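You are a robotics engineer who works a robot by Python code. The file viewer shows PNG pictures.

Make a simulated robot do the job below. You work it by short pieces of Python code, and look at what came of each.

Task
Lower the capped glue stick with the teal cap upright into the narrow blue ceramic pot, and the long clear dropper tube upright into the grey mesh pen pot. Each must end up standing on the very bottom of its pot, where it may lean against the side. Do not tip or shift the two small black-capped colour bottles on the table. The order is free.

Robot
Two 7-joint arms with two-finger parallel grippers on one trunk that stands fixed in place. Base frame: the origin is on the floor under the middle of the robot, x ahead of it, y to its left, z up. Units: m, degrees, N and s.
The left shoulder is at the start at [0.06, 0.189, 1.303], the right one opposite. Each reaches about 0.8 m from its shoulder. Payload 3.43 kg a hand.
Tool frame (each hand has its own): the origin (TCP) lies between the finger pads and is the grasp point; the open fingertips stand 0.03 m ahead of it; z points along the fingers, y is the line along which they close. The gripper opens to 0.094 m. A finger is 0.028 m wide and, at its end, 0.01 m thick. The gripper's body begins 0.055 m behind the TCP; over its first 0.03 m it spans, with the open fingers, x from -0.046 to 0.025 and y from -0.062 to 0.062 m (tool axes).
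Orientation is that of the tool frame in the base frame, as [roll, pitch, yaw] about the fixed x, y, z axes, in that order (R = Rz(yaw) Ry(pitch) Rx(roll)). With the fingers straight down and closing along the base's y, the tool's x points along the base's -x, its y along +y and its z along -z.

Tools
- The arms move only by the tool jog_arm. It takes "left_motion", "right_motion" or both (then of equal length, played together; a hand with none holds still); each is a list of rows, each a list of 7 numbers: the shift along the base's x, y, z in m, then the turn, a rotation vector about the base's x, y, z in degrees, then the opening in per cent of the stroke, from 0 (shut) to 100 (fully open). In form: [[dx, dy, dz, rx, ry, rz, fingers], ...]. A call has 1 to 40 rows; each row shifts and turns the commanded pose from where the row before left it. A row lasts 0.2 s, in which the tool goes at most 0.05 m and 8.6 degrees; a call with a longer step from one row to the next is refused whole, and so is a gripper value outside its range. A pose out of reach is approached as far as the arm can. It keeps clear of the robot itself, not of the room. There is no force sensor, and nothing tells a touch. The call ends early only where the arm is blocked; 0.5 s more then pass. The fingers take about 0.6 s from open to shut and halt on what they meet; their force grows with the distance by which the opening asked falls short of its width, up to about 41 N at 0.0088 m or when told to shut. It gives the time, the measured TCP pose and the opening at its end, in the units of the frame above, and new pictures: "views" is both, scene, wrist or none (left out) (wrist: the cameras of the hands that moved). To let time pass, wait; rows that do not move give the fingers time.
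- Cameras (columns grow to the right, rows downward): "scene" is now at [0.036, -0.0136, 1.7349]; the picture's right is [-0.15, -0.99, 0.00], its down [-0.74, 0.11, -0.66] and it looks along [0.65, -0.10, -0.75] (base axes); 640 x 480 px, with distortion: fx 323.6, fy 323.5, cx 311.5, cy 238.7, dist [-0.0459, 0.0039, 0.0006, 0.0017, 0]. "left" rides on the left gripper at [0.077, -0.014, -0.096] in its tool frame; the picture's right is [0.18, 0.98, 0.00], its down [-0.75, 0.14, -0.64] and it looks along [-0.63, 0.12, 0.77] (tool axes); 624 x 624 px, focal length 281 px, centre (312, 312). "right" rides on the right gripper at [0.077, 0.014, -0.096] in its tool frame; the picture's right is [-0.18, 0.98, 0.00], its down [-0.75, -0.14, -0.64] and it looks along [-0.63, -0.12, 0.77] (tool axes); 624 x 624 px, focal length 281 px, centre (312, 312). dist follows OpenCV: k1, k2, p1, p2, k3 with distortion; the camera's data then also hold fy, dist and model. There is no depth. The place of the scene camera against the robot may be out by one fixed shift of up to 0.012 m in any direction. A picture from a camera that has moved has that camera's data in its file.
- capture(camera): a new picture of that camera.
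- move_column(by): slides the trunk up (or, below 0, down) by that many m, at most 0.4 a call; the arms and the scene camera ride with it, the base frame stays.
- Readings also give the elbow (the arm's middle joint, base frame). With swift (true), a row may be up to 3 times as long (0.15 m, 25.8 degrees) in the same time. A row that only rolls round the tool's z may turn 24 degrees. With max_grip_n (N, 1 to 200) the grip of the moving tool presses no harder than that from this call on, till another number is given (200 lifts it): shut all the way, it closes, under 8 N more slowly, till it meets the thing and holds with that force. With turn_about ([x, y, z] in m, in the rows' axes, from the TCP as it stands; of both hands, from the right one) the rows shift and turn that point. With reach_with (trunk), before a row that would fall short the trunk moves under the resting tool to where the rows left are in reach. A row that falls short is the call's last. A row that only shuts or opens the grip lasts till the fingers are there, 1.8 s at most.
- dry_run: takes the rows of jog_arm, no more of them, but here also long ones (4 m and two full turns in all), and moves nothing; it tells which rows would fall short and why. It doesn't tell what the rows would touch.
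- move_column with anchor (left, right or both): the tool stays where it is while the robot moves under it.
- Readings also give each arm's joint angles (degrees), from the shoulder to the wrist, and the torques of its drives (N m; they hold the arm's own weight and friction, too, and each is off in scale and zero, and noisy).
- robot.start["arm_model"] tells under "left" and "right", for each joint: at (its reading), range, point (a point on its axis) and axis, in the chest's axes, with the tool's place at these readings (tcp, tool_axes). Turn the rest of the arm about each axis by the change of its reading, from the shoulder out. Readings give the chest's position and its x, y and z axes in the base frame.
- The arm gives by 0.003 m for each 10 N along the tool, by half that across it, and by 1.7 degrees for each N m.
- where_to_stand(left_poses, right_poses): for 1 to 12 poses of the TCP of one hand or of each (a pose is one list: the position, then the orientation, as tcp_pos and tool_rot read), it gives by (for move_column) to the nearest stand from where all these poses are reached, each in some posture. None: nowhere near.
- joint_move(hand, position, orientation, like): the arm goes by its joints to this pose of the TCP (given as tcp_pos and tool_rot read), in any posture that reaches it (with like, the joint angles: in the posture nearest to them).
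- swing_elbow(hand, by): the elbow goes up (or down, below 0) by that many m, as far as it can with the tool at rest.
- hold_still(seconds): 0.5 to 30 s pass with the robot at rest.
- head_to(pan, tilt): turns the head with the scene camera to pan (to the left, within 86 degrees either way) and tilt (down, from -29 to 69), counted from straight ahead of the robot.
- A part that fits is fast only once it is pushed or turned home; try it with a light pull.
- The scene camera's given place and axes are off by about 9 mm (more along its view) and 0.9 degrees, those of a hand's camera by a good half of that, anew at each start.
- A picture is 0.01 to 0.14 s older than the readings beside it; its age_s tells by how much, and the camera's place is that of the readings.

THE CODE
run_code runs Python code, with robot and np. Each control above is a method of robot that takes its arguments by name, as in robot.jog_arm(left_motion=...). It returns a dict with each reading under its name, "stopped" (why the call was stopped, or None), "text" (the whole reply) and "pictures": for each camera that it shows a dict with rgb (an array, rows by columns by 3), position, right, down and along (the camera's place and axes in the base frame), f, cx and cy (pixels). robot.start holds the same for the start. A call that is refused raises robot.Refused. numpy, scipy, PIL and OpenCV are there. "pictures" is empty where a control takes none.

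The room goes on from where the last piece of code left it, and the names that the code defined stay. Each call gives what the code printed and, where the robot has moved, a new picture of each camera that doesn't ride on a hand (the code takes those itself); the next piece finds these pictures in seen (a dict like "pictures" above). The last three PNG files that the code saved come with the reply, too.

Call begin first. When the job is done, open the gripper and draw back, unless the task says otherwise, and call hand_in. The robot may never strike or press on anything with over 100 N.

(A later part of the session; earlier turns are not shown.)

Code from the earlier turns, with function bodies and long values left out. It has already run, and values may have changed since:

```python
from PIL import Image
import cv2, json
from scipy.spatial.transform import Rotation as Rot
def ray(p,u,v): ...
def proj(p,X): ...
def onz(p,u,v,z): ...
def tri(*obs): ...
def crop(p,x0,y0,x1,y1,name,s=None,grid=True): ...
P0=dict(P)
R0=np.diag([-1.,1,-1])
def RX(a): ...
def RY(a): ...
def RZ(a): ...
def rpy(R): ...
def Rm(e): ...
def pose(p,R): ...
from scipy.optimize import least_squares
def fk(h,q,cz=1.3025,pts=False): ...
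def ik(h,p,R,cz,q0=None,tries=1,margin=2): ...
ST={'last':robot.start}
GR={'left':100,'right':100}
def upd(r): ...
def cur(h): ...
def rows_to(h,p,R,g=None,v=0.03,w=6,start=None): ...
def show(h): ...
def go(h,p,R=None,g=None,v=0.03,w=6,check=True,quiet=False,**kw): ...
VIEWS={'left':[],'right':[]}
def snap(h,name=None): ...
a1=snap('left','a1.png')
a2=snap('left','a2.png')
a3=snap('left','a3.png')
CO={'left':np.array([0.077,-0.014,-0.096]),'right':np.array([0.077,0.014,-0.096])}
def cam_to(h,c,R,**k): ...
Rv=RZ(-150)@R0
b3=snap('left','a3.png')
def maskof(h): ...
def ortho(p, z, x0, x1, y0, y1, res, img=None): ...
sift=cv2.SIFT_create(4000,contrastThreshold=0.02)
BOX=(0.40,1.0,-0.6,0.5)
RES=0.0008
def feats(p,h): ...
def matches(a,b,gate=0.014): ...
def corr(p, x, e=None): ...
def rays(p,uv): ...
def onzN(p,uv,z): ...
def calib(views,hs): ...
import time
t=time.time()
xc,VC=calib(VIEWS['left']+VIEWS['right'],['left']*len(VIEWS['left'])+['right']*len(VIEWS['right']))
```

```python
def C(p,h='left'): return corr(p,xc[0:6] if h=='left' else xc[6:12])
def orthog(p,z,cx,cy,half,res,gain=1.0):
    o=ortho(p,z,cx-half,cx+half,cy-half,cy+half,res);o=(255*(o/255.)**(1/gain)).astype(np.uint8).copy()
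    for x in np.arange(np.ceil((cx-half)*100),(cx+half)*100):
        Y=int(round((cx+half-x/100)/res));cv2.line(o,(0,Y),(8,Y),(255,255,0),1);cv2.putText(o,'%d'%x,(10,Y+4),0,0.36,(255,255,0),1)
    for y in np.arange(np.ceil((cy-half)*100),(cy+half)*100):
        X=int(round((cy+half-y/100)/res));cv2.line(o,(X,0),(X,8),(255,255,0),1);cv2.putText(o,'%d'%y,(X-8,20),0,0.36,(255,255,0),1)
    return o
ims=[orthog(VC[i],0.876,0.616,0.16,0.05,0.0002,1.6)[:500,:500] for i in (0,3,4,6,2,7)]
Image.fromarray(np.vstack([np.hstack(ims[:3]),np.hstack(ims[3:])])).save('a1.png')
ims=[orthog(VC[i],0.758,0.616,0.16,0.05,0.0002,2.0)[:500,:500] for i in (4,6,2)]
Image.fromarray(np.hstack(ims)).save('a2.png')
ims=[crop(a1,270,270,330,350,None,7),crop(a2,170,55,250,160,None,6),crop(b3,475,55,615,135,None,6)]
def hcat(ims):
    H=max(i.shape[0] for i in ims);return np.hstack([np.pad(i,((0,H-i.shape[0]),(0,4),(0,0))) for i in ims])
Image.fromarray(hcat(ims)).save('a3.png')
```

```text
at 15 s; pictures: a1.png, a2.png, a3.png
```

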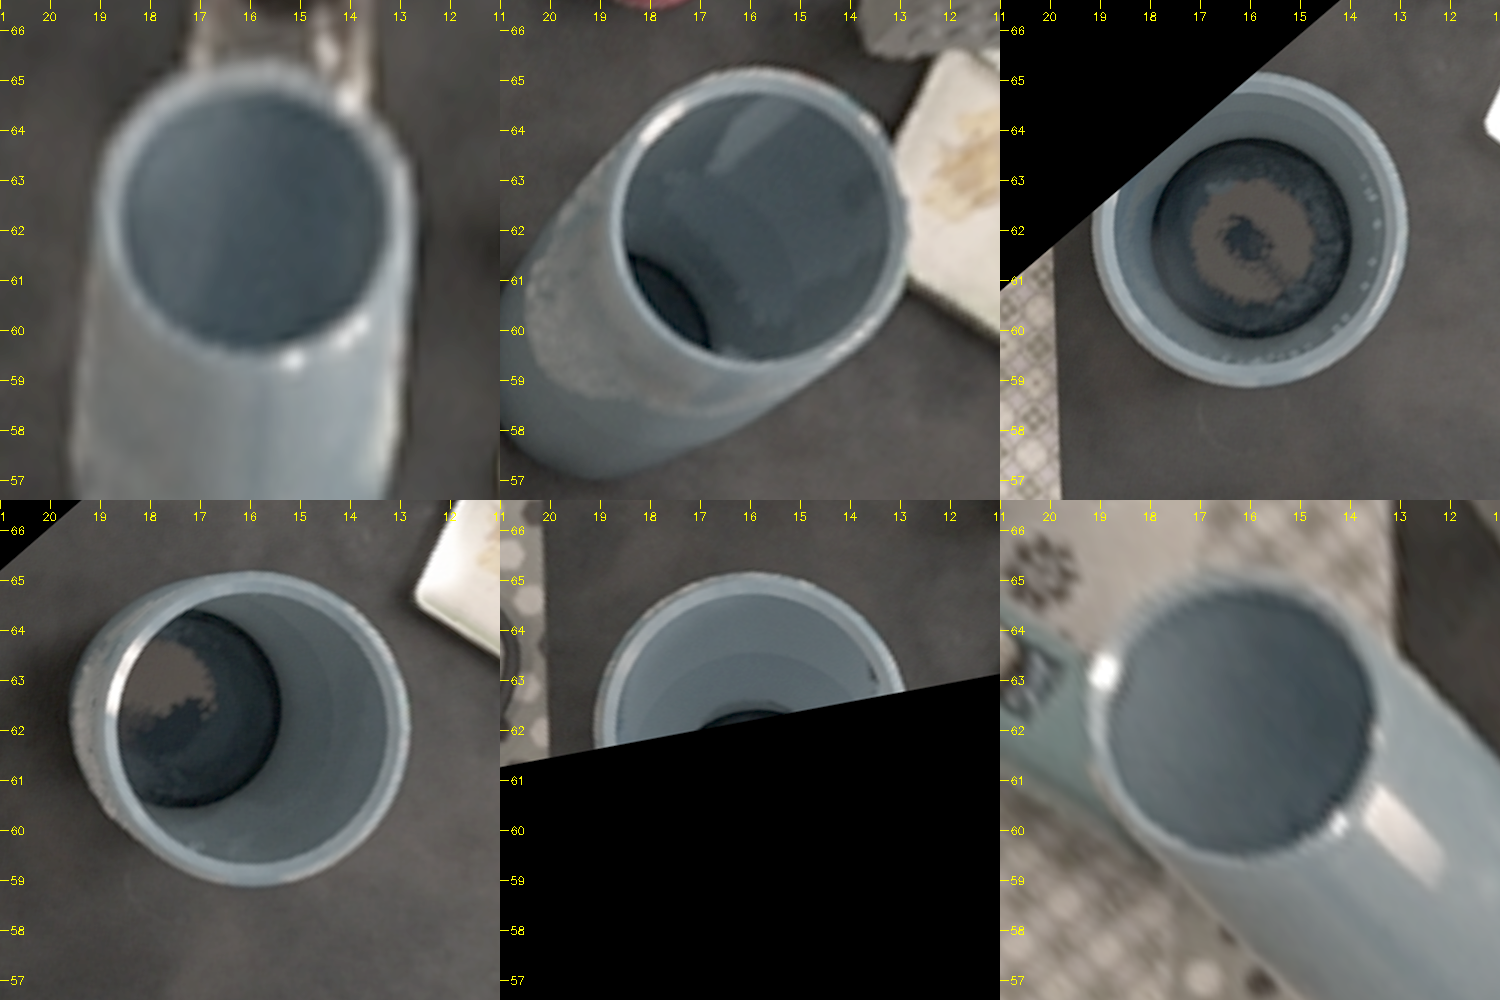

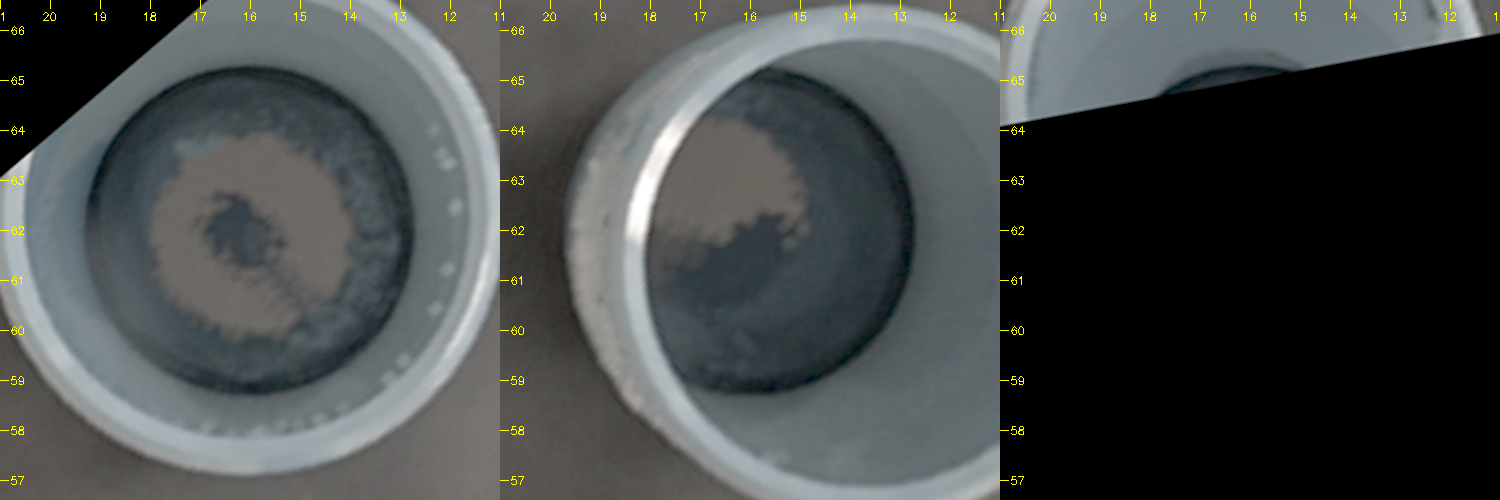

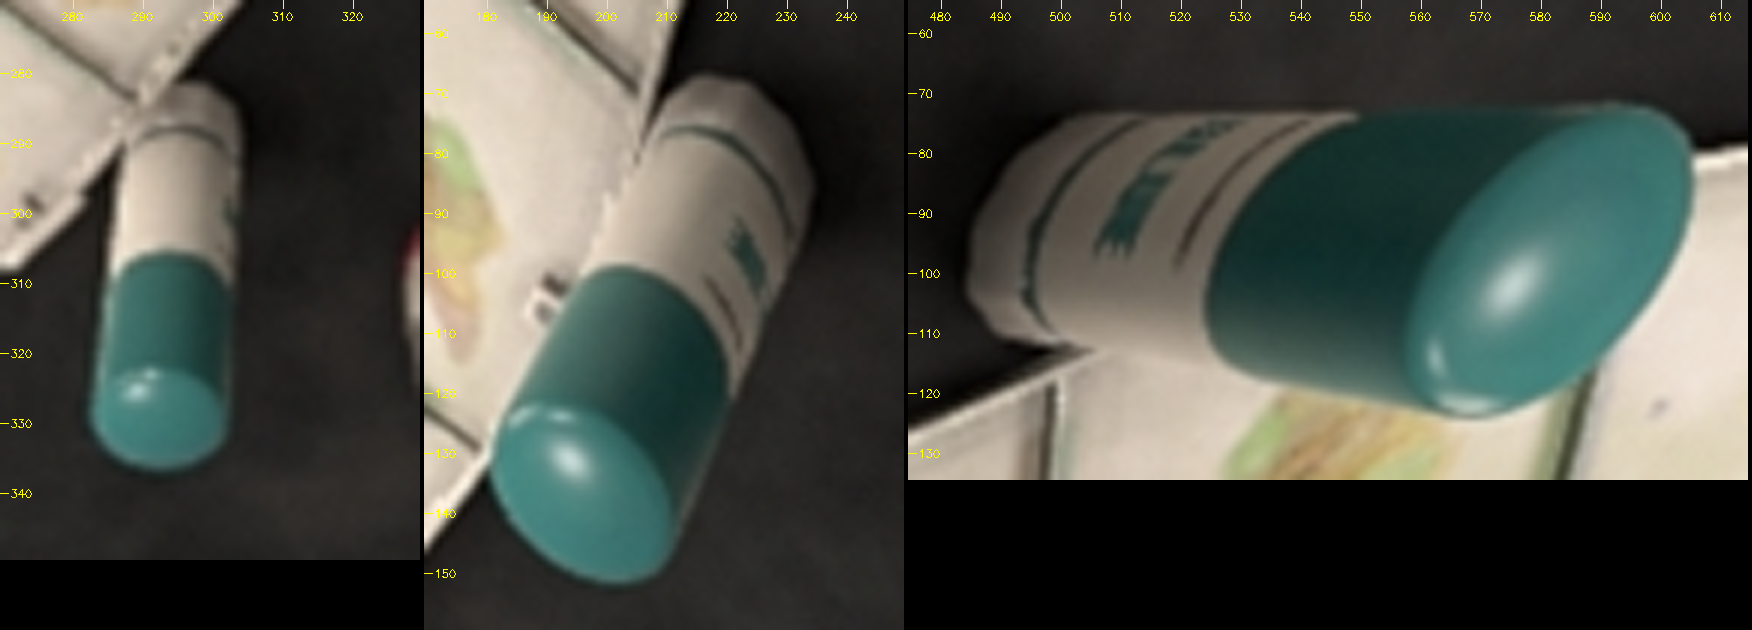

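```python
print('glue top',tri((VC[1],292.3,329.3),(VC[2],195.8,136.5),(VC[6],581.5,98.3),(VC[0],212.6,341.5)))
ims=[orthog(VC[i],0.842,0.73,0.062,0.03,0.00012,1.3)[:500,:500] for i in (1,2,6)]
ims2=[orthog(VC[i],0.752,0.73,0.062,0.03,0.00012,1.3)[:500,:500] for i in (1,2,6)]
Image.fromarray(np.vstack([np.hstack(ims),np.hstack(ims2)])).save('a1.png')
ims=[orthog(VC[i],0.758,0.505,0.02,0.1,0.0002,1.3)[350:650,:1000] for i in (1,3,5,7)]
Image.fromarray(np.vstack(ims)).save('a2.png')
ims=[crop(a1,320,285,370,350,None,7),crop(a2,260,90,330,180,None,6),crop(a3,430,190,510,270,None,6)]
Image.fromarray(hcat(ims)).save('a3.png')
```

```text
glue top (array([0.7284, 0.0662, 0.8459]), [0.0005, 0.0011, 0.0008, 0.0003])
at 15 s; pictures: a1.png, a2.png, a3.png
```

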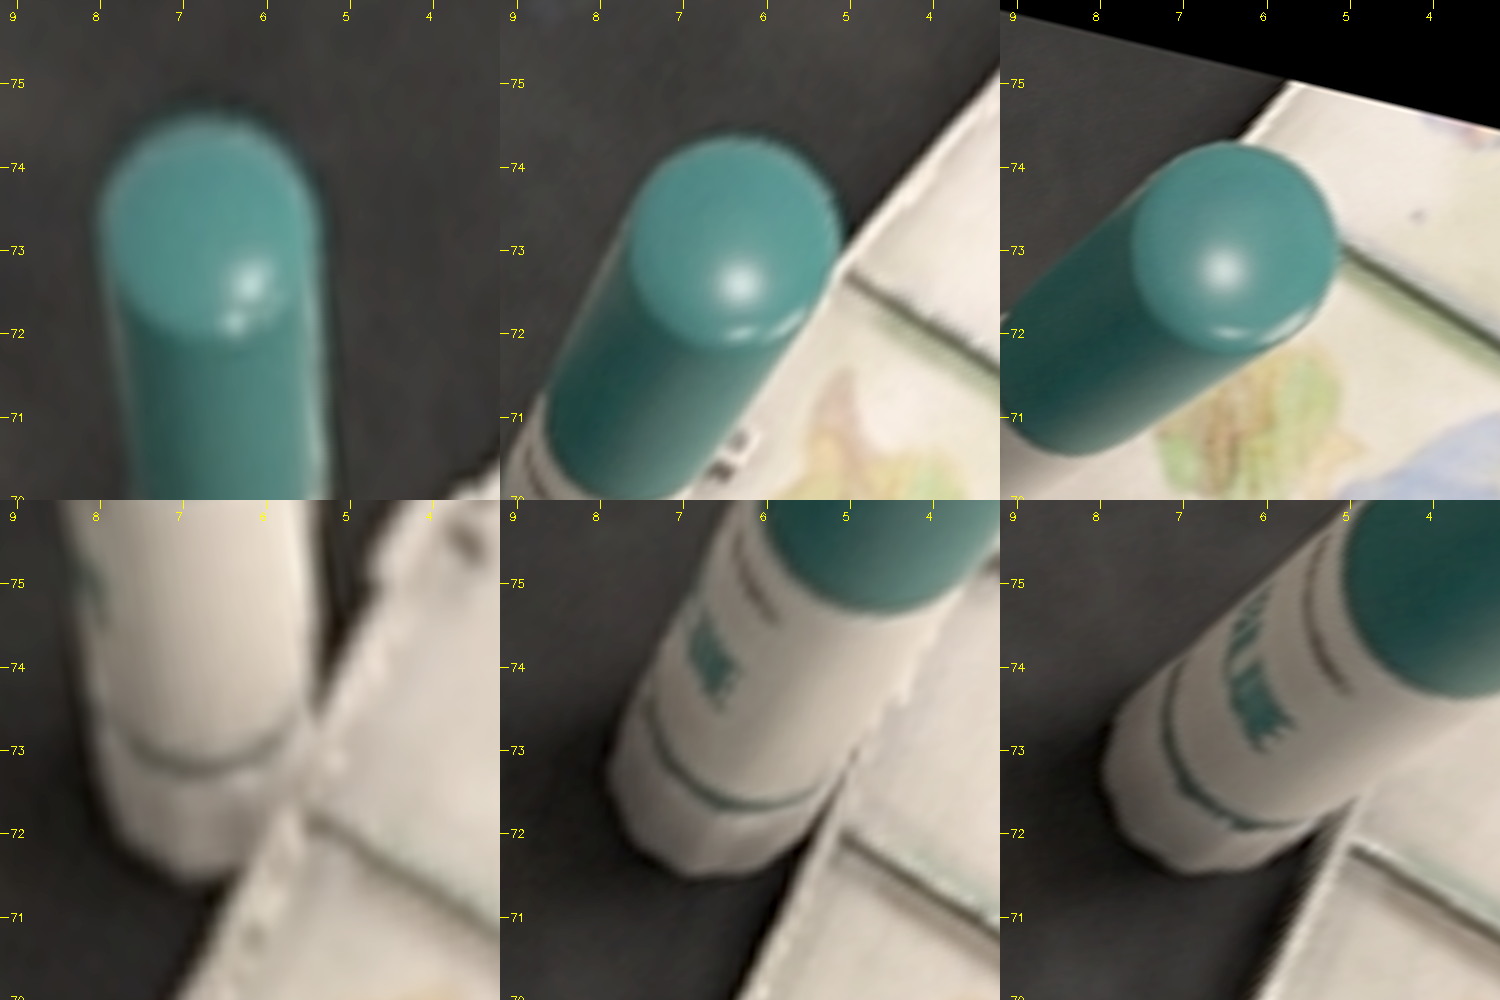

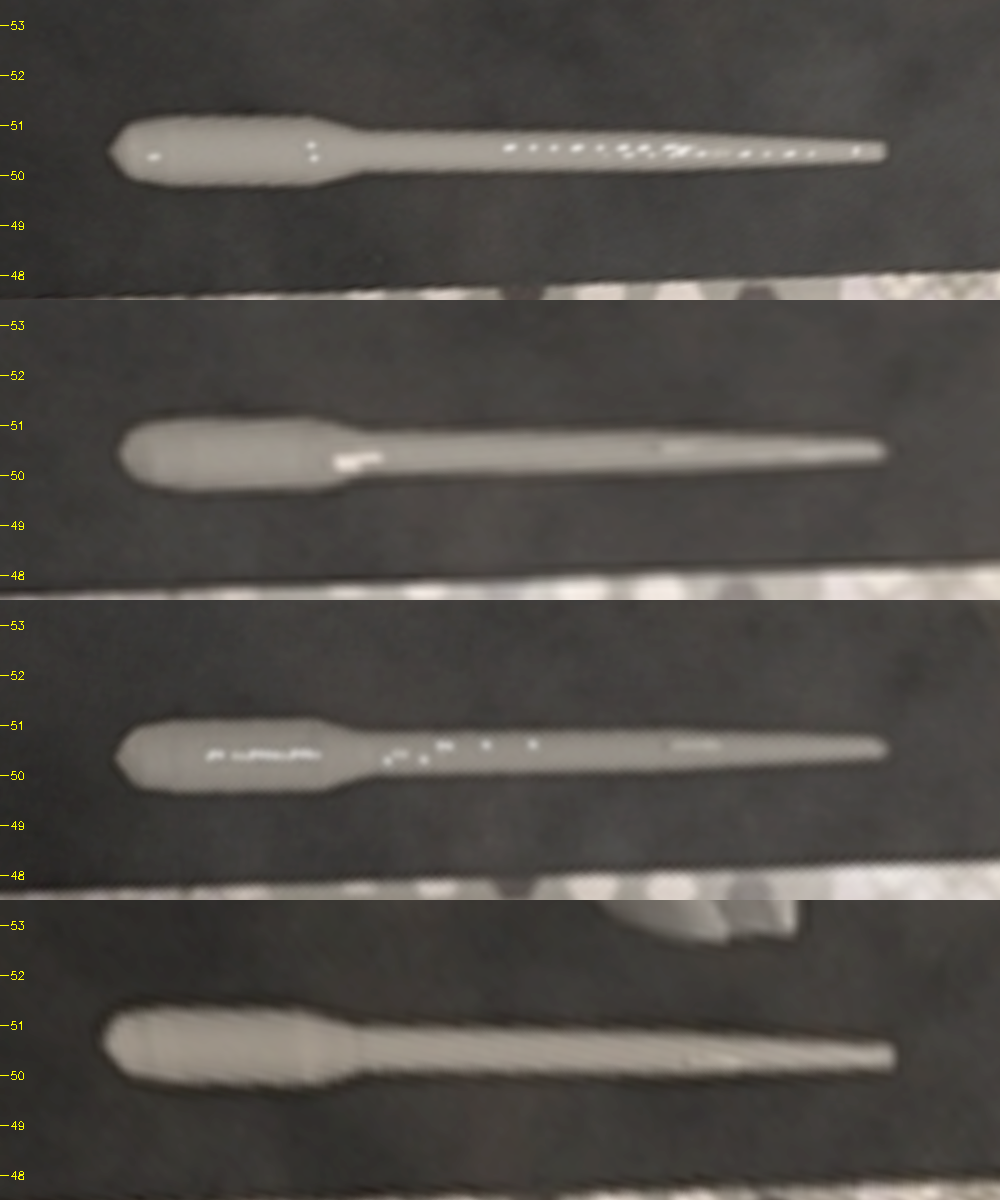

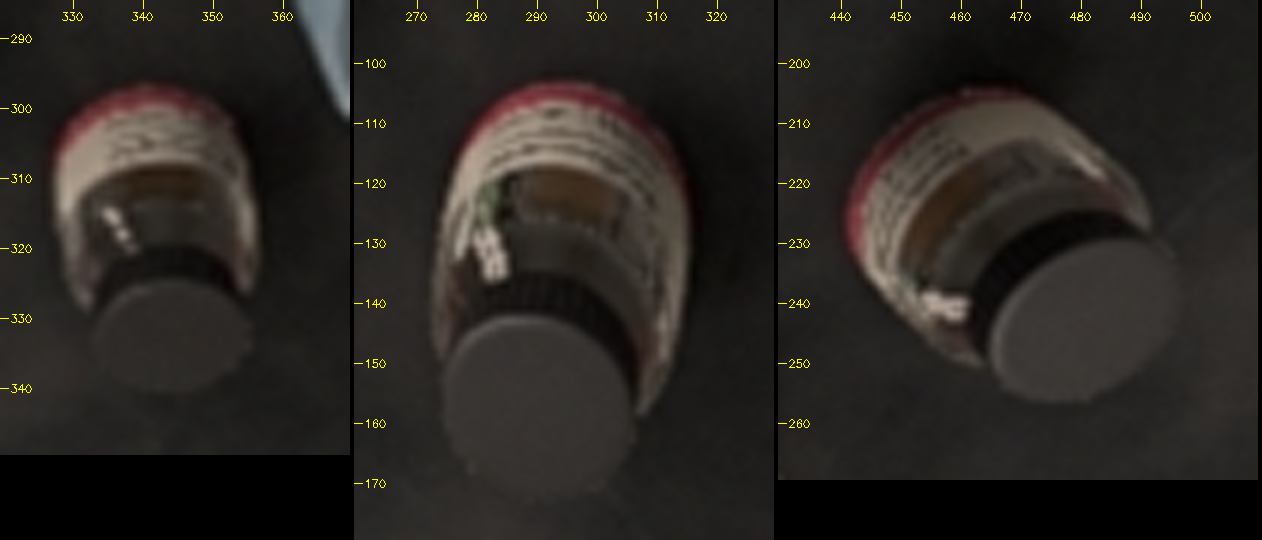

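```python
print('bottle',tri((VC[1],344,332.3),(VC[2],290.5,157),(VC[3],480.5,243)))
go('left',[0.47,0.12,1.04],RZ(-90)@R0,g=27,w=8)
Rr=RZ(60)@RY(-60)@R0
pr=np.array([0.42,0.0,1.05])
print(robot.dry_run(right_motion=rows_to('right',pr,Rr))['text'])
print(ik('right',pr,Rr,1.2,tries=5))
```

```text
bottle (array([0.7491, 0.1448, 0.8153]), [0.0001, 0.0004, 0.0003])
left t 17.0 pos [0.4677, 0.1193, 1.0398] rot [179.8, -0.1, 90.2] gap 0.0251 q [-9.7, 25.8, 21.7, 91.7, -0.3, 40.5, -80.0] cz 1.2038 stopped None
every row is in reach
(np.float64(0.0), array([ -7.,  -5.,  70.,  94., -65., -49.,  22.]))
at 17 s; pictures: scene
```

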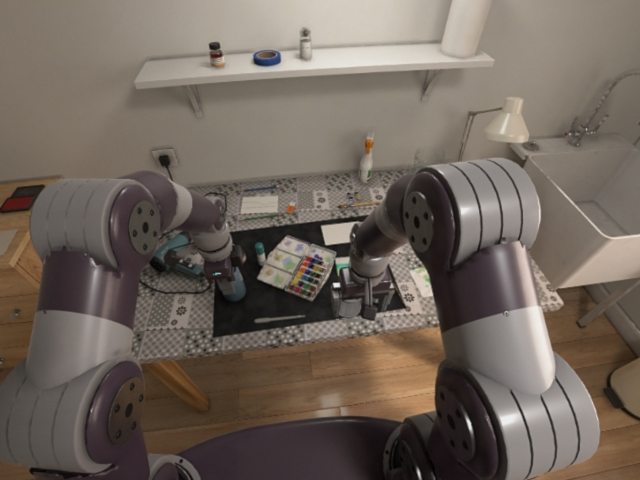

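```python
go('left',[0.48,0.125,1.035],RZ(-120)@R0,w=8)
go('right',[0.42,0.025,1.05],Rr,w=7)
f1=snap('right');f1['L']=cur('left');fl=snap('left')
go('left',[0.48,0.125,1.035],RZ(-30)@R0,w=8)
f2=snap('right');f2['L']=cur('left')
Image.fromarray(hcat([f1['rgb'],f2['rgb'],fl['rgb']])).save('a1.png')
def planeview(p,o,ex,ey,xr,yr,res,gain=1.4,step=0.01):
    xs=np.arange(xr[0],xr[1],res);ys=np.arange(yr[0],yr[1],res)
    Xg,Yg=np.meshgrid(xs,ys);Pn=o+Xg[...,None]*ex+Yg[...,None]*ey
    uv=proj(p,Pn.reshape(-1,3)).reshape(*Xg.shape,2).astype(np.float32)
    im=cv2.remap(p['rgb'],uv[...,0],uv[...,1],cv2.INTER_CUBIC);im=(255*(im/255.)**(1/gain)).astype(np.uint8).copy()
    ov=im.copy()
    for x in np.arange(np.ceil(xr[0]/step),xr[1]/step):
        X=int(round((x*step-xr[0])/res));cv2.line(ov,(X,0),(X,im.shape[0]),(255,255,0),1);cv2.putText(im,'%g'%round(x*step*1000),(X+2,12),0,0.4,(255,0,0),1)
    for y in np.arange(np.ceil(yr[0]/step),yr[1]/step):
        Y=int(round((y*step-yr[0])/res));cv2.line(ov,(0,Y),(im.shape[1],Y),(255,255,0),1);cv2.putText(im,'%g'%round(y*step*1000),(2,Y-2),0,0.4,(255,0,0),1)
    return cv2.addWeighted(im,0.7,ov,0.3,0)
o,Rl=f1['L'];i1=planeview(C(f1,'right'),o,Rl[:,1],Rl[:,2],(-0.06,0.06),(-0.08,0.045),0.00015)
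o,Rl=f2['L'];i2=planeview(C(f2,'right'),o-0.02*Rl[:,1],Rl[:,0],Rl[:,2],(-0.05,0.05),(-0.08,0.045),0.00015)
Image.fromarray(hcat([i1,i2])).save('a2.png')
```

```text
left t 18.2 pos [0.4813, 0.1258, 1.036] rot [-179.5, 0.1, 59.7] gap 0.0251 q [-8.6, 28.7, 20.8, 88.4, -0.2, 42.4, -111.5] cz 1.2038 stopped None
right t 21.6 pos [0.4176, 0.0246, 1.05] rot [179.6, 60.2, -120.7] gap 0.094 q [-12.5, -11.3, 80.5, 86.4, 117.4, 45.9, -154.9] cz 1.2051 stopped None
left t 24.6 pos [0.4799, 0.1253, 1.0356] rot [180.0, 0.0, 150.0] gap 0.0251 q [-8.7, 29.3, 19.5, 90.2, 0.0, 41.0, -21.4] cz 1.2051 stopped None
at 25 s; pictures: scene, a1.png, a2.png
```

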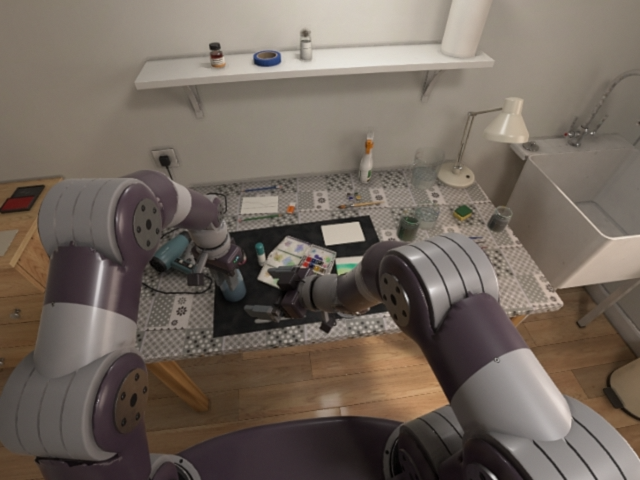

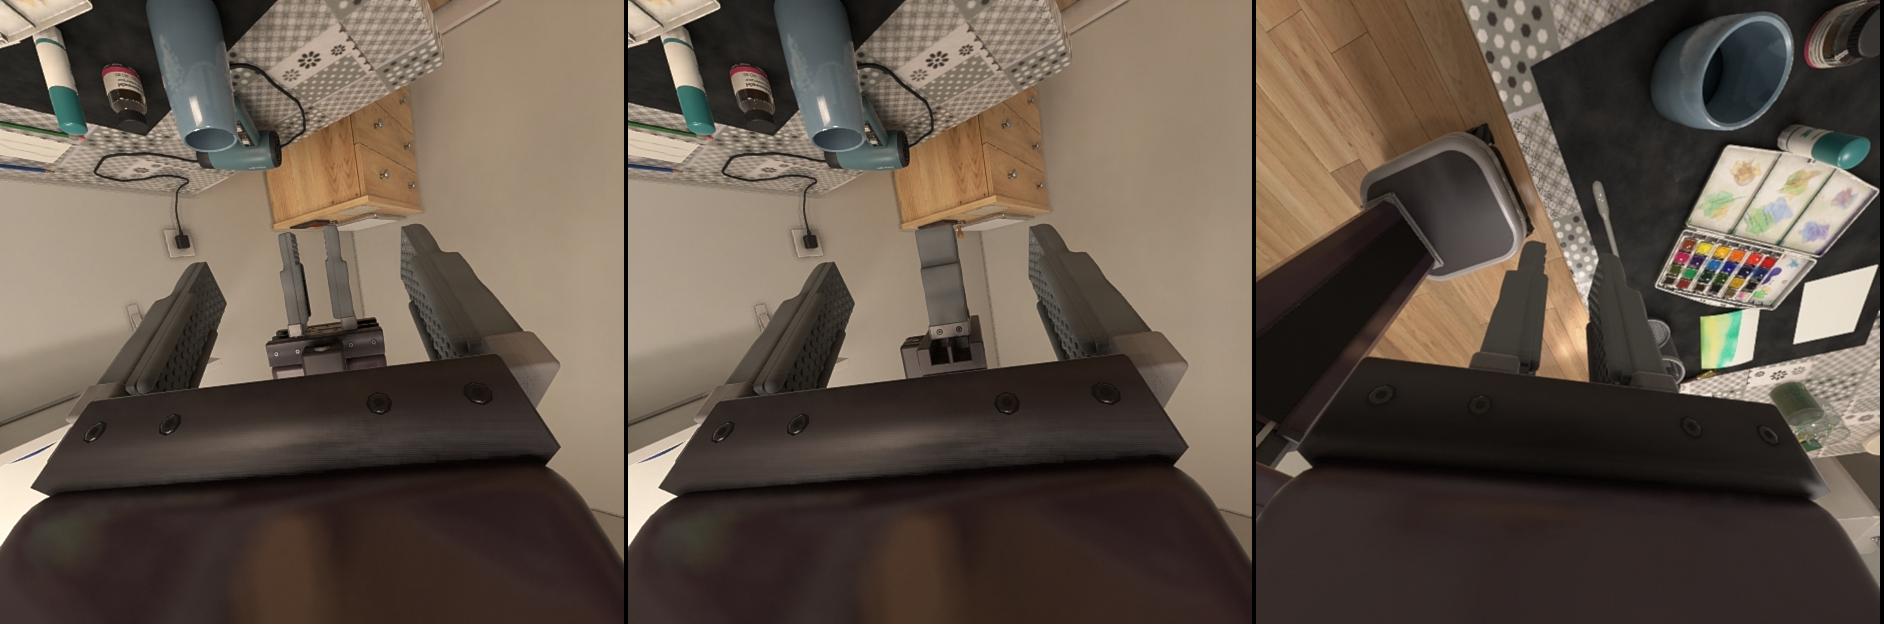

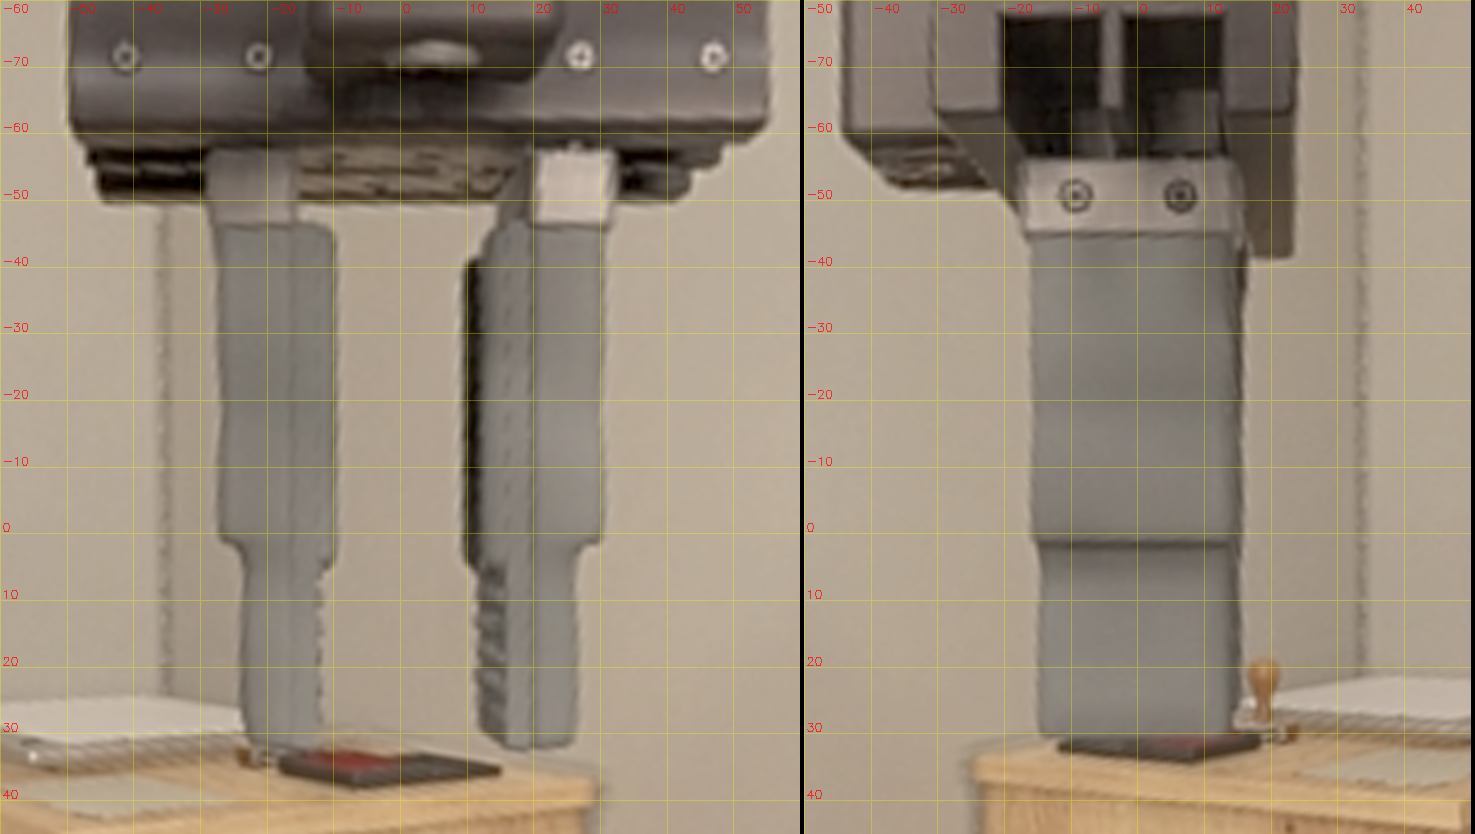

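```python
GL=np.array([0.7282,0.0662,0.846]);POT=np.array([0.6205,0.1595,0.877])
CORNER=np.array([0.014,0,0.03])
for yaw in (-8,0,8):
    Rg=RZ(yaw)@RY(-45)@R0
    off=Rg@CORNER
    pts=[GL-[0,0,0.009]-off,GL+[0,0,0.04]-off,GL+[-0.03,0,0.14]-off,POT+[0,0,0.11]-off,POT-[0,0,0.008]-off]
    print(yaw,robot.where_to_stand(left_poses=[pose(p,Rg) for p in pts])['text'])
    for cz in (1.1,1.05,1.0):
        print('  ',cz,[ (float(e),q.astype(int).tolist()) for e,q in [ik('left',p,Rg,cz,q0=[-8,60,20,30,0,25,0],tries=3) for p in pts]])
```

```text
-8 by: -0.1
   1.1 [(0.0, [-11, 60, 20, 53, -44, 3, 47]), (0.0, [-11, 47, 40, 36, -10, 12, 12]), (0.0, [-12, 39, 16, 69, -14, 11, 16]), (0.0, [-1, 27, 13, 99, -58, -6, 53]), (0.0, [-1, 27, 45, 76, -21, -14, 15])]
   1.05 [(0.0, [-11, 58, 9, 63, -27, 5, 29]), (0.0, [-11, 40, 55, 16, -5, 24, 7]), (0.0, [-12, 33, 20, 63, -8, 19, 10]), (0.0, [-1, 34, -12, 110, 54, 6, -59]), (0.0, [-1, 1, 91, 31, 24, 12, -28])]
   1.0 [(0.0, [-11, 46, 25, 51, -10, 13, 12]), (0.0, [-11, 38, 34, 41, -6, 22, 8]), (0.0, [-12, 36, 6, 67, -6, 25, 8]), (0.0, [-1, 11, 26, 83, 17, 17, -21]), (0.0, [-1, 11, 49, 73, -111, -5, 106])]
0 by: -0.1
   1.1 [(0.0, [-13, 56, 37, 34, -47, 13, 56]), (0.0, [-13, 53, 23, 51, -49, 13, 58]), (0.0, [-14, 32, 36, 52, -32, 19, 40]), (0.0, [-4, 19, 29, 88, -104, 3, 107]), (0.0, [-4, 26, 47, 75, 13, -13, -9])]
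   1.05 [(0.0, [-13, 53, 23, 51, -48, 13, 57]), (0.0, [-13, 44, 34, 41, -30, 19, 38]), (0.0, [-14, 38, 11, 68, -29, 21, 37]), (0.0, [-4, 31, -6, 107, -40, 5, 42]), (0.0, [-4, 23, 37, 84, 18, -10, -14])]
   1.0 [(0.0, [-13, 44, 32, 43, -31, 19, 39]), (0.0, [-13, 42, 26, 48, -25, 22, 33]), (0.0, [-14, 36, 8, 65, -21, 28, 29]), (0.0, [-4, 31, -15, 107, -13, 13, 16]), (0.0, [-4, 5, 63, 62, -26, 7, 28])]
8 by: -0.1
   1.1 [(0.0, [-16, 57, 40, 25, -49, 22, 64]), (0.0, [-16, 54, 25, 46, -54, 20, 70]), (0.0, [-17, 29, 54, 28, -34, 32, 48]), (0.0, [-7, 10, 48, 72, 118, -12, -107]), (0.0, [-7, 24, 53, 69, -132, 14, 143])]
   1.05 [(0.0, [-16, 54, 24, 47, -54, 20, 70]), (0.0, [-16, 45, 54, 8, -30, 35, 43]), (0.0, [-17, 26, 60, 12, -26, 42, 38]), (0.0, [-7, 15, 26, 86, 128, -14, -118]), (0.0, [-7, 17, 51, 72, 71, -11, -60])]
   1.0 [(0.0, [-16, 45, 54, 8, -30, 35, 42]), (0.0, [-16, 44, 24, 46, -37, 28, 50]), (0.0, [-17, 37, 11, 60, -31, 34, 45]), (0.0, [-7, 18, 11, 91, -36, 18, 45]), (0.0, [-7, 2, 71, 52, -45, 15, 55])]
at 25 s; pictures: scene
```

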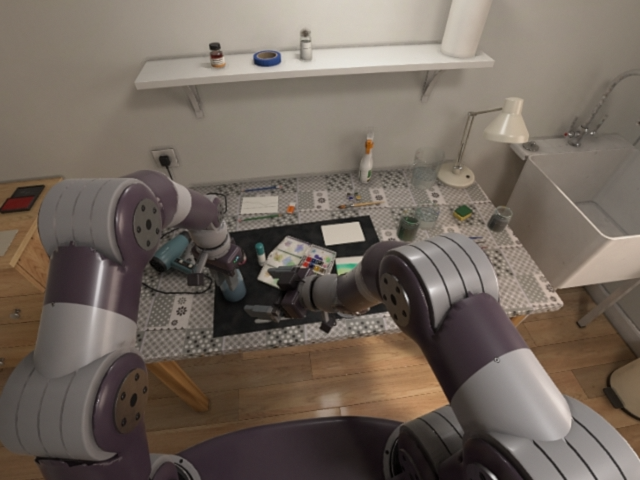

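```python
go('right',[0.38,-0.22,1.08],R0,w=7)
go('right',[0.38,-0.26,1.18],R0)
go('left',[0.50,0.125,1.10],R0,g=100)
Rg=RZ(-5)@RY(-45)@R0
go('left',[0.68,0.08,1.19],Rg)
```

```text
right t 27.5 pos [0.3807, -0.2214, 1.0832] rot [179.8, 0.1, -179.2] gap 0.094 q [5.8, 13.2, 14.7, 118.3, 0.3, 33.7, -6.8] cz 1.2151 stopped None
right t 28.9 pos [0.3788, -0.2592, 1.1799] rot [-179.9, -0.5, 179.8] gap 0.094 q [12.3, 6.2, 6.2, 112.9, -0.2, 55.0, -11.9] cz 1.2074 stopped None
left t 30.4 pos [0.5, 0.1234, 1.0993] rot [180.0, -0.2, -179.9] gap 0.0941 q [-8.3, 23.4, 24.5, 77.9, -0.1, 54.3, 8.5] cz 1.2074 stopped None
left t 32.6 pos [0.6798, 0.0808, 1.1881] rot [179.6, 45.0, 174.8] gap 0.0941 q [-11.4, 29.0, 23.0, 63.0, -13.5, 20.7, 17.0] cz 1.2074 stopped None
at 33 s; pictures: scene
```

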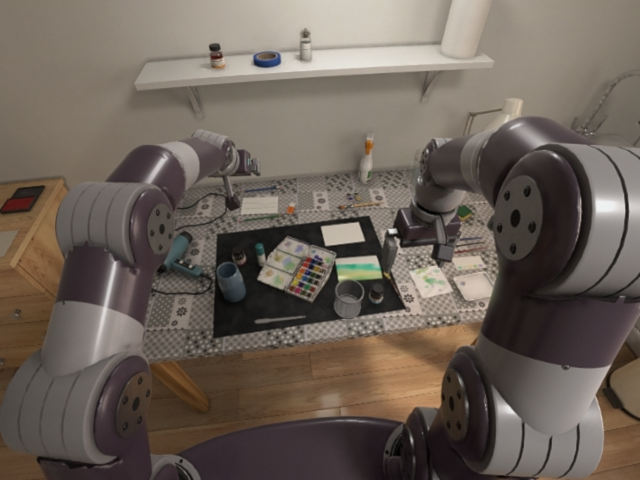

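```python
upd(robot.move_column(by=-0.18));show('left');show('right')
r0=snap('right','a3.png')
off=Rg@CORNER
go('left',GL+[-0.02,0,0.10]-off,Rg,g=50);c1=snap('left','a1.png')
go('left',GL+[0,0,0.04]-off,Rg,v=0.02);c2=snap('left','a2.png')
```

```text
left t 35.4 pos [0.6807, 0.08, 1.0094] rot [179.6, 45.0, 174.8] gap 0.0941 q [-11.4, 29.2, 22.8, 62.8, -13.5, 20.9, 17.0] cz 1.0282 stopped None
right t 35.4 pos [0.3785, -0.2596, 1.0005] rot [-179.9, -0.4, 179.8] gap 0.094 q [12.2, 6.0, 6.4, 112.8, -0.3, 55.1, -11.9] cz 1.0282 stopped None
left t 36.3 pos [0.6955, 0.0698, 0.9752] rot [-179.8, 45.2, 175.2] gap 0.0469 q [-12.3, 34.7, 23.4, 58.8, -16.2, 18.7, 20.7] cz 1.0281 stopped None
left t 37.5 pos [0.7175, 0.0655, 0.9185] rot [179.6, 45.1, 174.9] gap 0.0469 q [-12.3, 44.3, 23.7, 51.9, -20.2, 16.1, 24.5] cz 1.0277 stopped None
at 38 s; pictures: scene, a3.png, a1.png, a2.png
```

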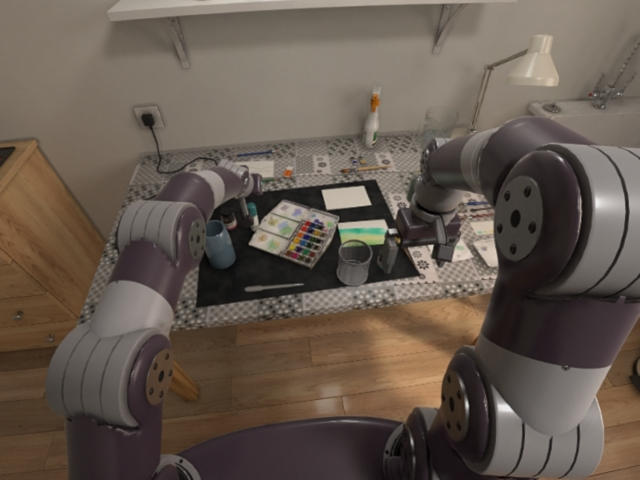

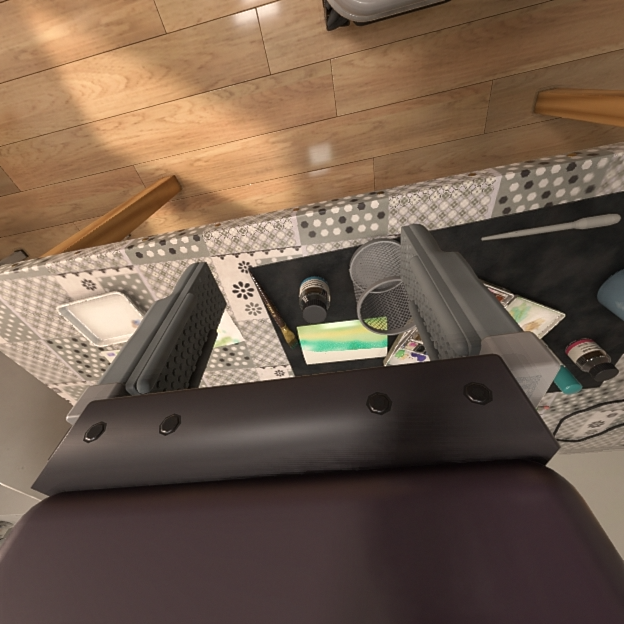

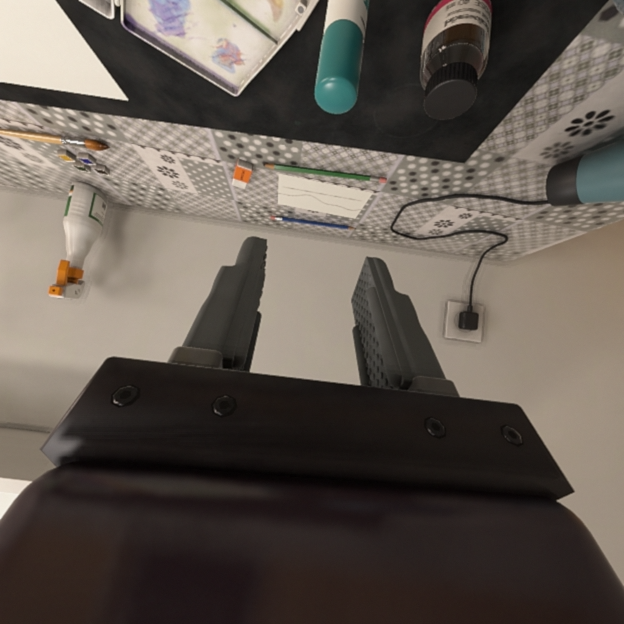

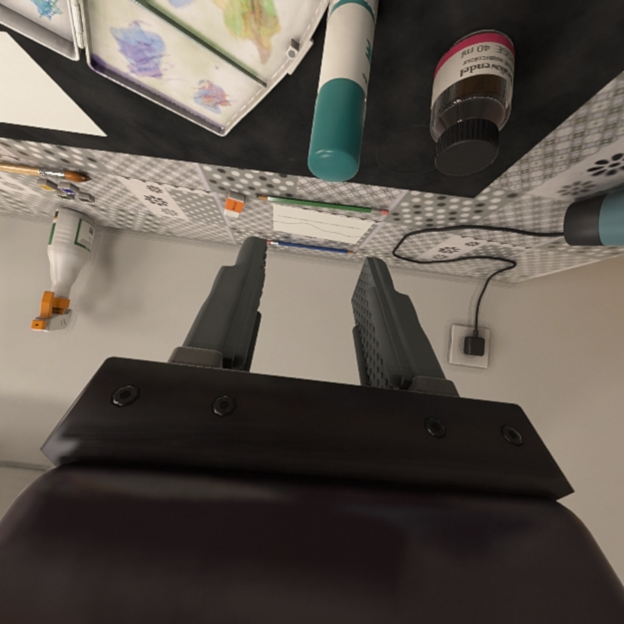

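```python
def circle(c,r,n=48,ax=None):
    t=np.linspace(0,2*np.pi,n+1);e1,e2=np.array([1.,0,0]),np.array([0,1.,0])
    if ax is not None:
        e1=np.cross(ax,[0.3,0.9,0.1]);e1/=np.linalg.norm(e1);e2=np.cross(ax,e1)
    return np.array(c)+r*(np.cos(t)[:,None]*e1+np.sin(t)[:,None]*e2)
def fingers(tcp,R,gap):
    out=[]
    for s in (-1,1):
        y0,y1=s*gap/2,s*(gap/2+0.01)
        pts=[[.014,y0,0],[.014,y0,.03],[-.014,y0,.03],[-.014,y0,0]];out.append(tcp+np.array(pts)@R.T)
        pts=[[.014,y0,.03],[.014,y1,.03],[.014,y1,0]];out.append(tcp+np.array(pts)@R.T)
    return out
def overlay(p,lines,box,s,gain=1.3):
    x0,y0,x1,y1=box;im=crop(p,x0,y0,x1,y1,None,s);im=(255*(im/255.)**(1/gain)).astype(np.uint8).copy()
    for Ln in lines:
        uv=(proj(p,Ln)-[x0,y0]+0.5)*s-0.5
        cv2.polylines(im,[np.round(uv*16).astype(np.int32)],False,(255,60,60),1,cv2.LINE_AA,4)
    return im
def gl(c): return [circle(c,0.0125),circle(c-[0,0,0.094],0.0125)]
i1=overlay(C(c2),gl(GL)+fingers(c2['tcp'],c2['R'],c2['gap']),(220,120,410,320),5)
i2=overlay(C(c1),gl(GL),(290,0,390,130),5)
Image.fromarray(hcat([i1,i2])).save('a1.png')
```

```text
at 38 s; pictures: a1.png
```

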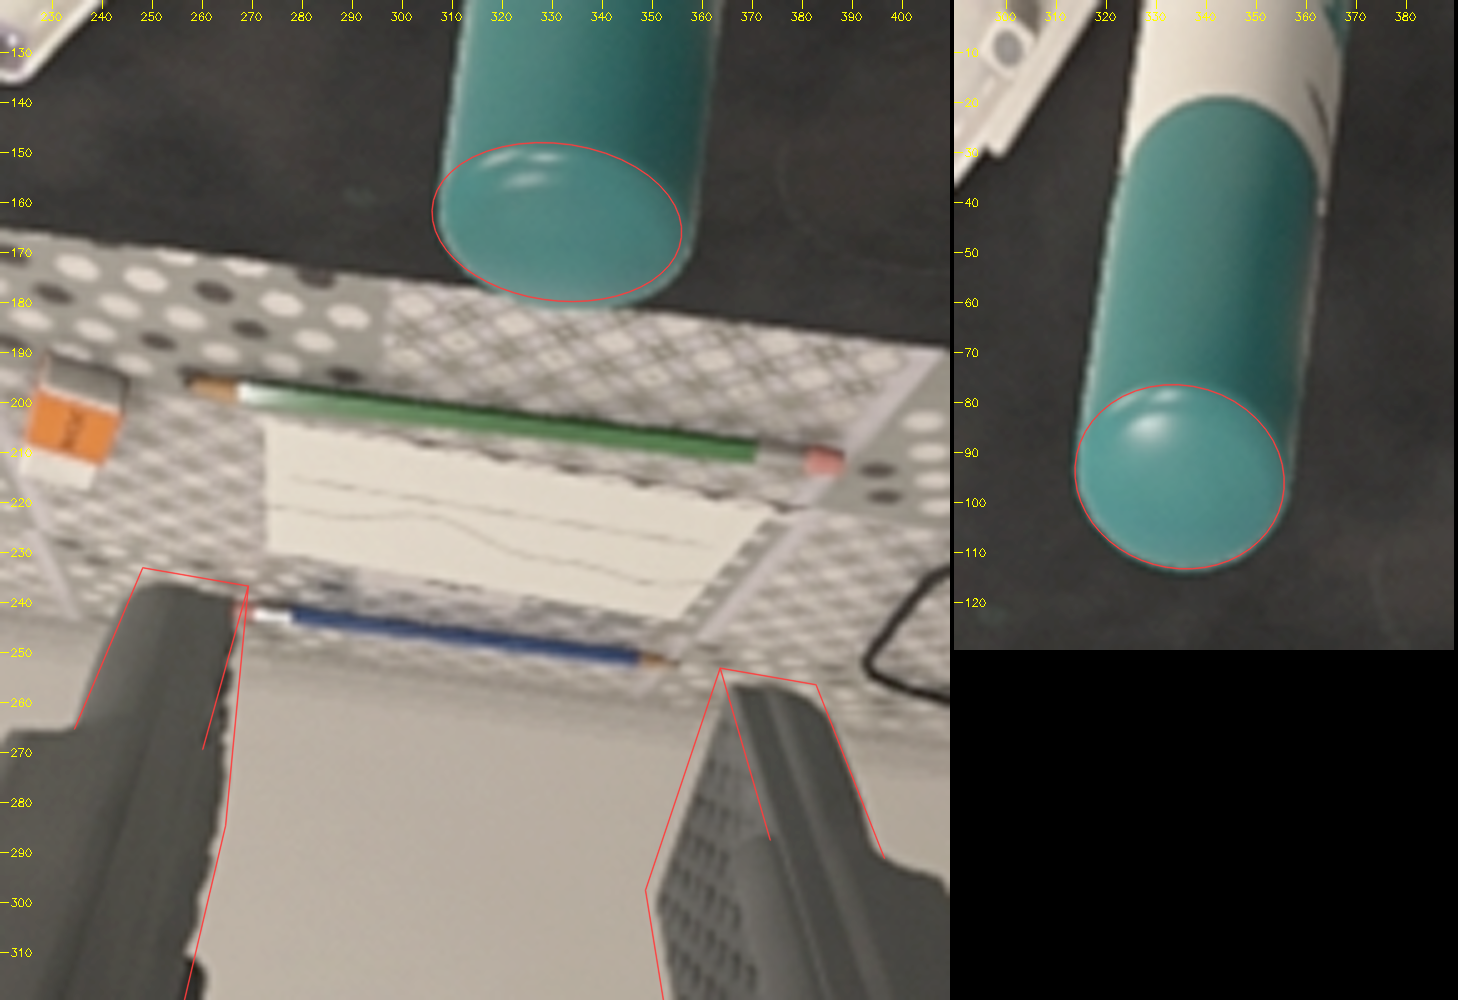

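```python
GL=np.array([0.7283,0.0667,0.8463])
go('left',GL+[0,0,0.008]-off,Rg,v=0.01)
go('left',GL+[0,0,-0.0105]-off,Rg,v=0.005)
c3=snap('left','a2.png')
p,R=cur('left');print('corner',p+R@CORNER-GL)
Image.fromarray(overlay(C(c3),gl(GL)+fingers(c3['tcp'],c3['R'],c3['gap']),(220,140,410,340),5)).save('a1.png')
```

```text
left t 38.7 pos [0.7187, 0.068, 0.8841] rot [-179.8, 44.9, 174.7] gap 0.0469 q [-11.7, 47.2, 25.2, 51.1, -20.6, 12.4, 24.7] cz 1.0277 stopped None
left t 39.8 pos [0.7172, 0.0669, 0.8659] rot [-179.8, 44.7, 175.2] gap 0.0469 q [-11.9, 47.9, 28.0, 48.8, -25.1, 11.6, 29.7] cz 1.0277 stopped None
corner [ 2.65074229e-06 -8.37403733e-04 -1.15713801e-02]
at 40 s; pictures: scene, a2.png, a1.png
```

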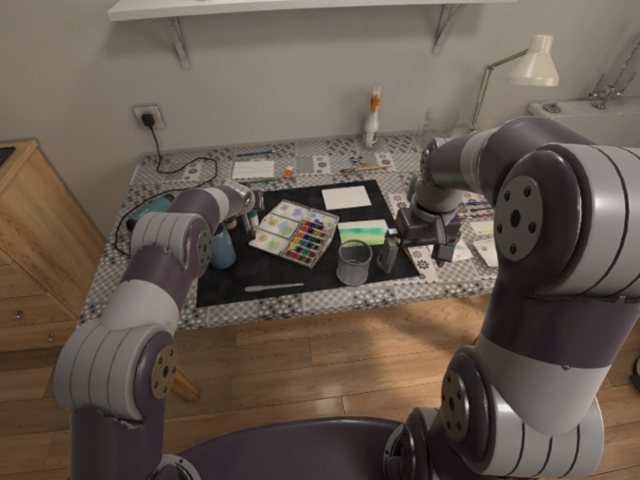

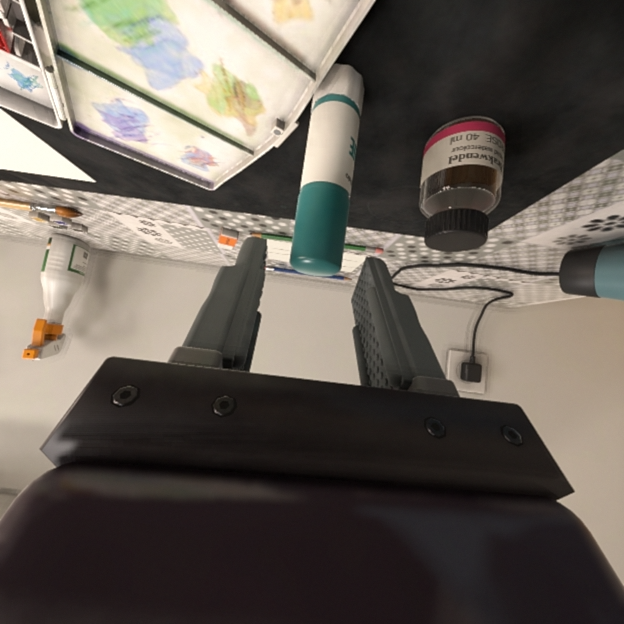

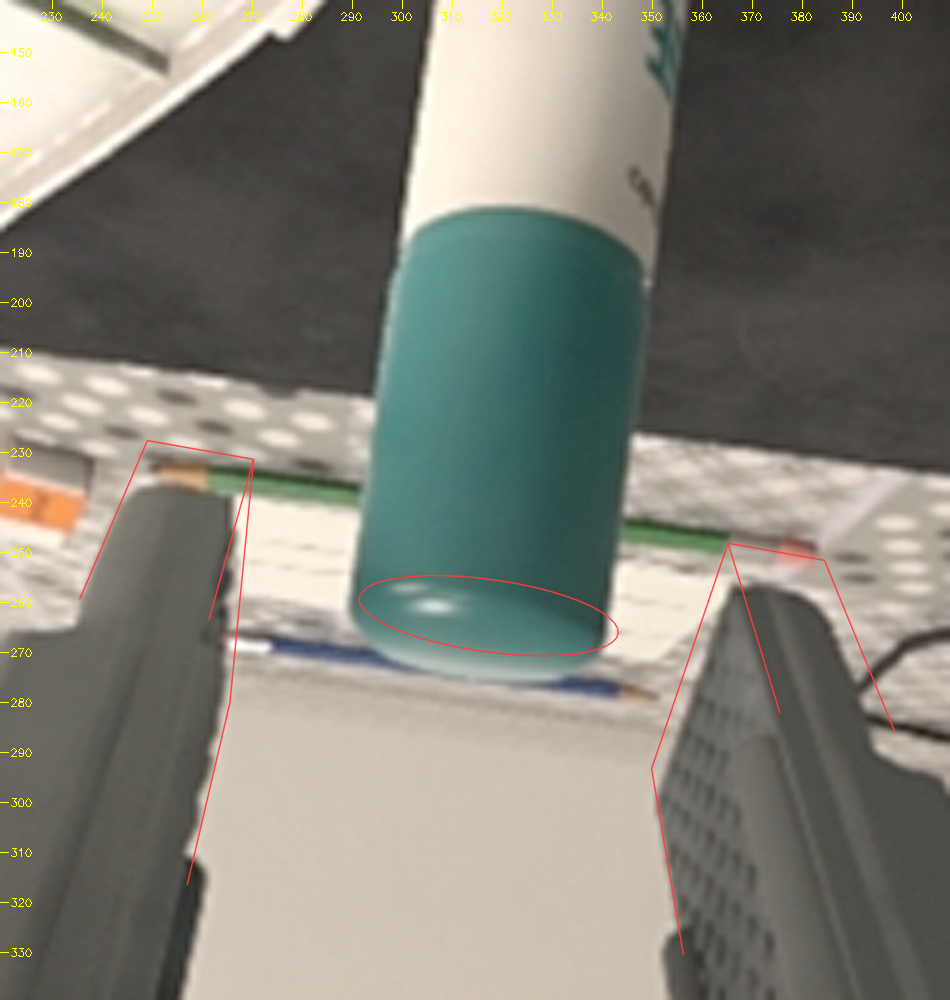

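```python
print(robot.capture(camera='left')['text'])
for p in VIEWS['left']:
    print((p['R'].T@(p['position']-p['tcp'])).round(4),(p['R'].T@p['along']).round(3))
def rel(h,d=(0,0,0),rv=(0,0,0),g=None,n=1,**kw):
    if g is not None:GR[h]=g
    r=upd(robot.jog_arm(**{h+'_motion':[[*(np.array(d,float)/n),*(np.array(rv,float)/n),GR[h]]]*n},**kw));show(h)
    if r['stopped']:print(r['text'])
    return r
rel('left',(0,0.0007,0),g=36)
rel('left',g=0,n=2,max_grip_n=12)
c4=snap('left','a2.png')
crop(c4,220,40,410,340,'a1.png',4)
```

```text
taken
[ 0.0777 -0.0133 -0.0967] [-0.631  0.119  0.767]
[ 0.0757 -0.0133 -0.096 ] [-0.631  0.118  0.767]
[ 0.0757 -0.0145 -0.0984] [-0.63   0.119  0.768]
[ 0.0755 -0.0133 -0.0952] [-0.63   0.118  0.768]
[ 0.077  -0.0149 -0.0957] [-0.631  0.12   0.767]
[ 0.0772 -0.0123 -0.095 ] [-0.632  0.117  0.766]
[ 0.0775 -0.0142 -0.0971] [-0.631  0.118  0.766]
[ 0.0765 -0.0122 -0.0959] [-0.632  0.119  0.766]
[ 0.075  -0.0152 -0.0966] [-0.63   0.121  0.767]
[ 0.0762 -0.014  -0.0964] [-0.631  0.117  0.767]
[ 0.0743 -0.0144 -0.097 ] [-0.634  0.119  0.764]
left t 40.6 pos [0.7168, 0.0684, 0.8679] rot [-179.9, 44.7, 175.1] gap 0.0342 q [-11.9, 47.7, 28.1, 49.0, -25.0, 11.5, 29.6] cz 1.0277 stopped None
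left t 42.0 pos [0.7169, 0.0684, 0.868] rot [-179.9, 45.1, 175.2] gap 0.0241 q [-11.9, 47.5, 28.6, 48.7, -25.8, 11.3, 30.4] cz 1.0277 stopped None
at 42 s; pictures: scene, a2.png, a1.png
```

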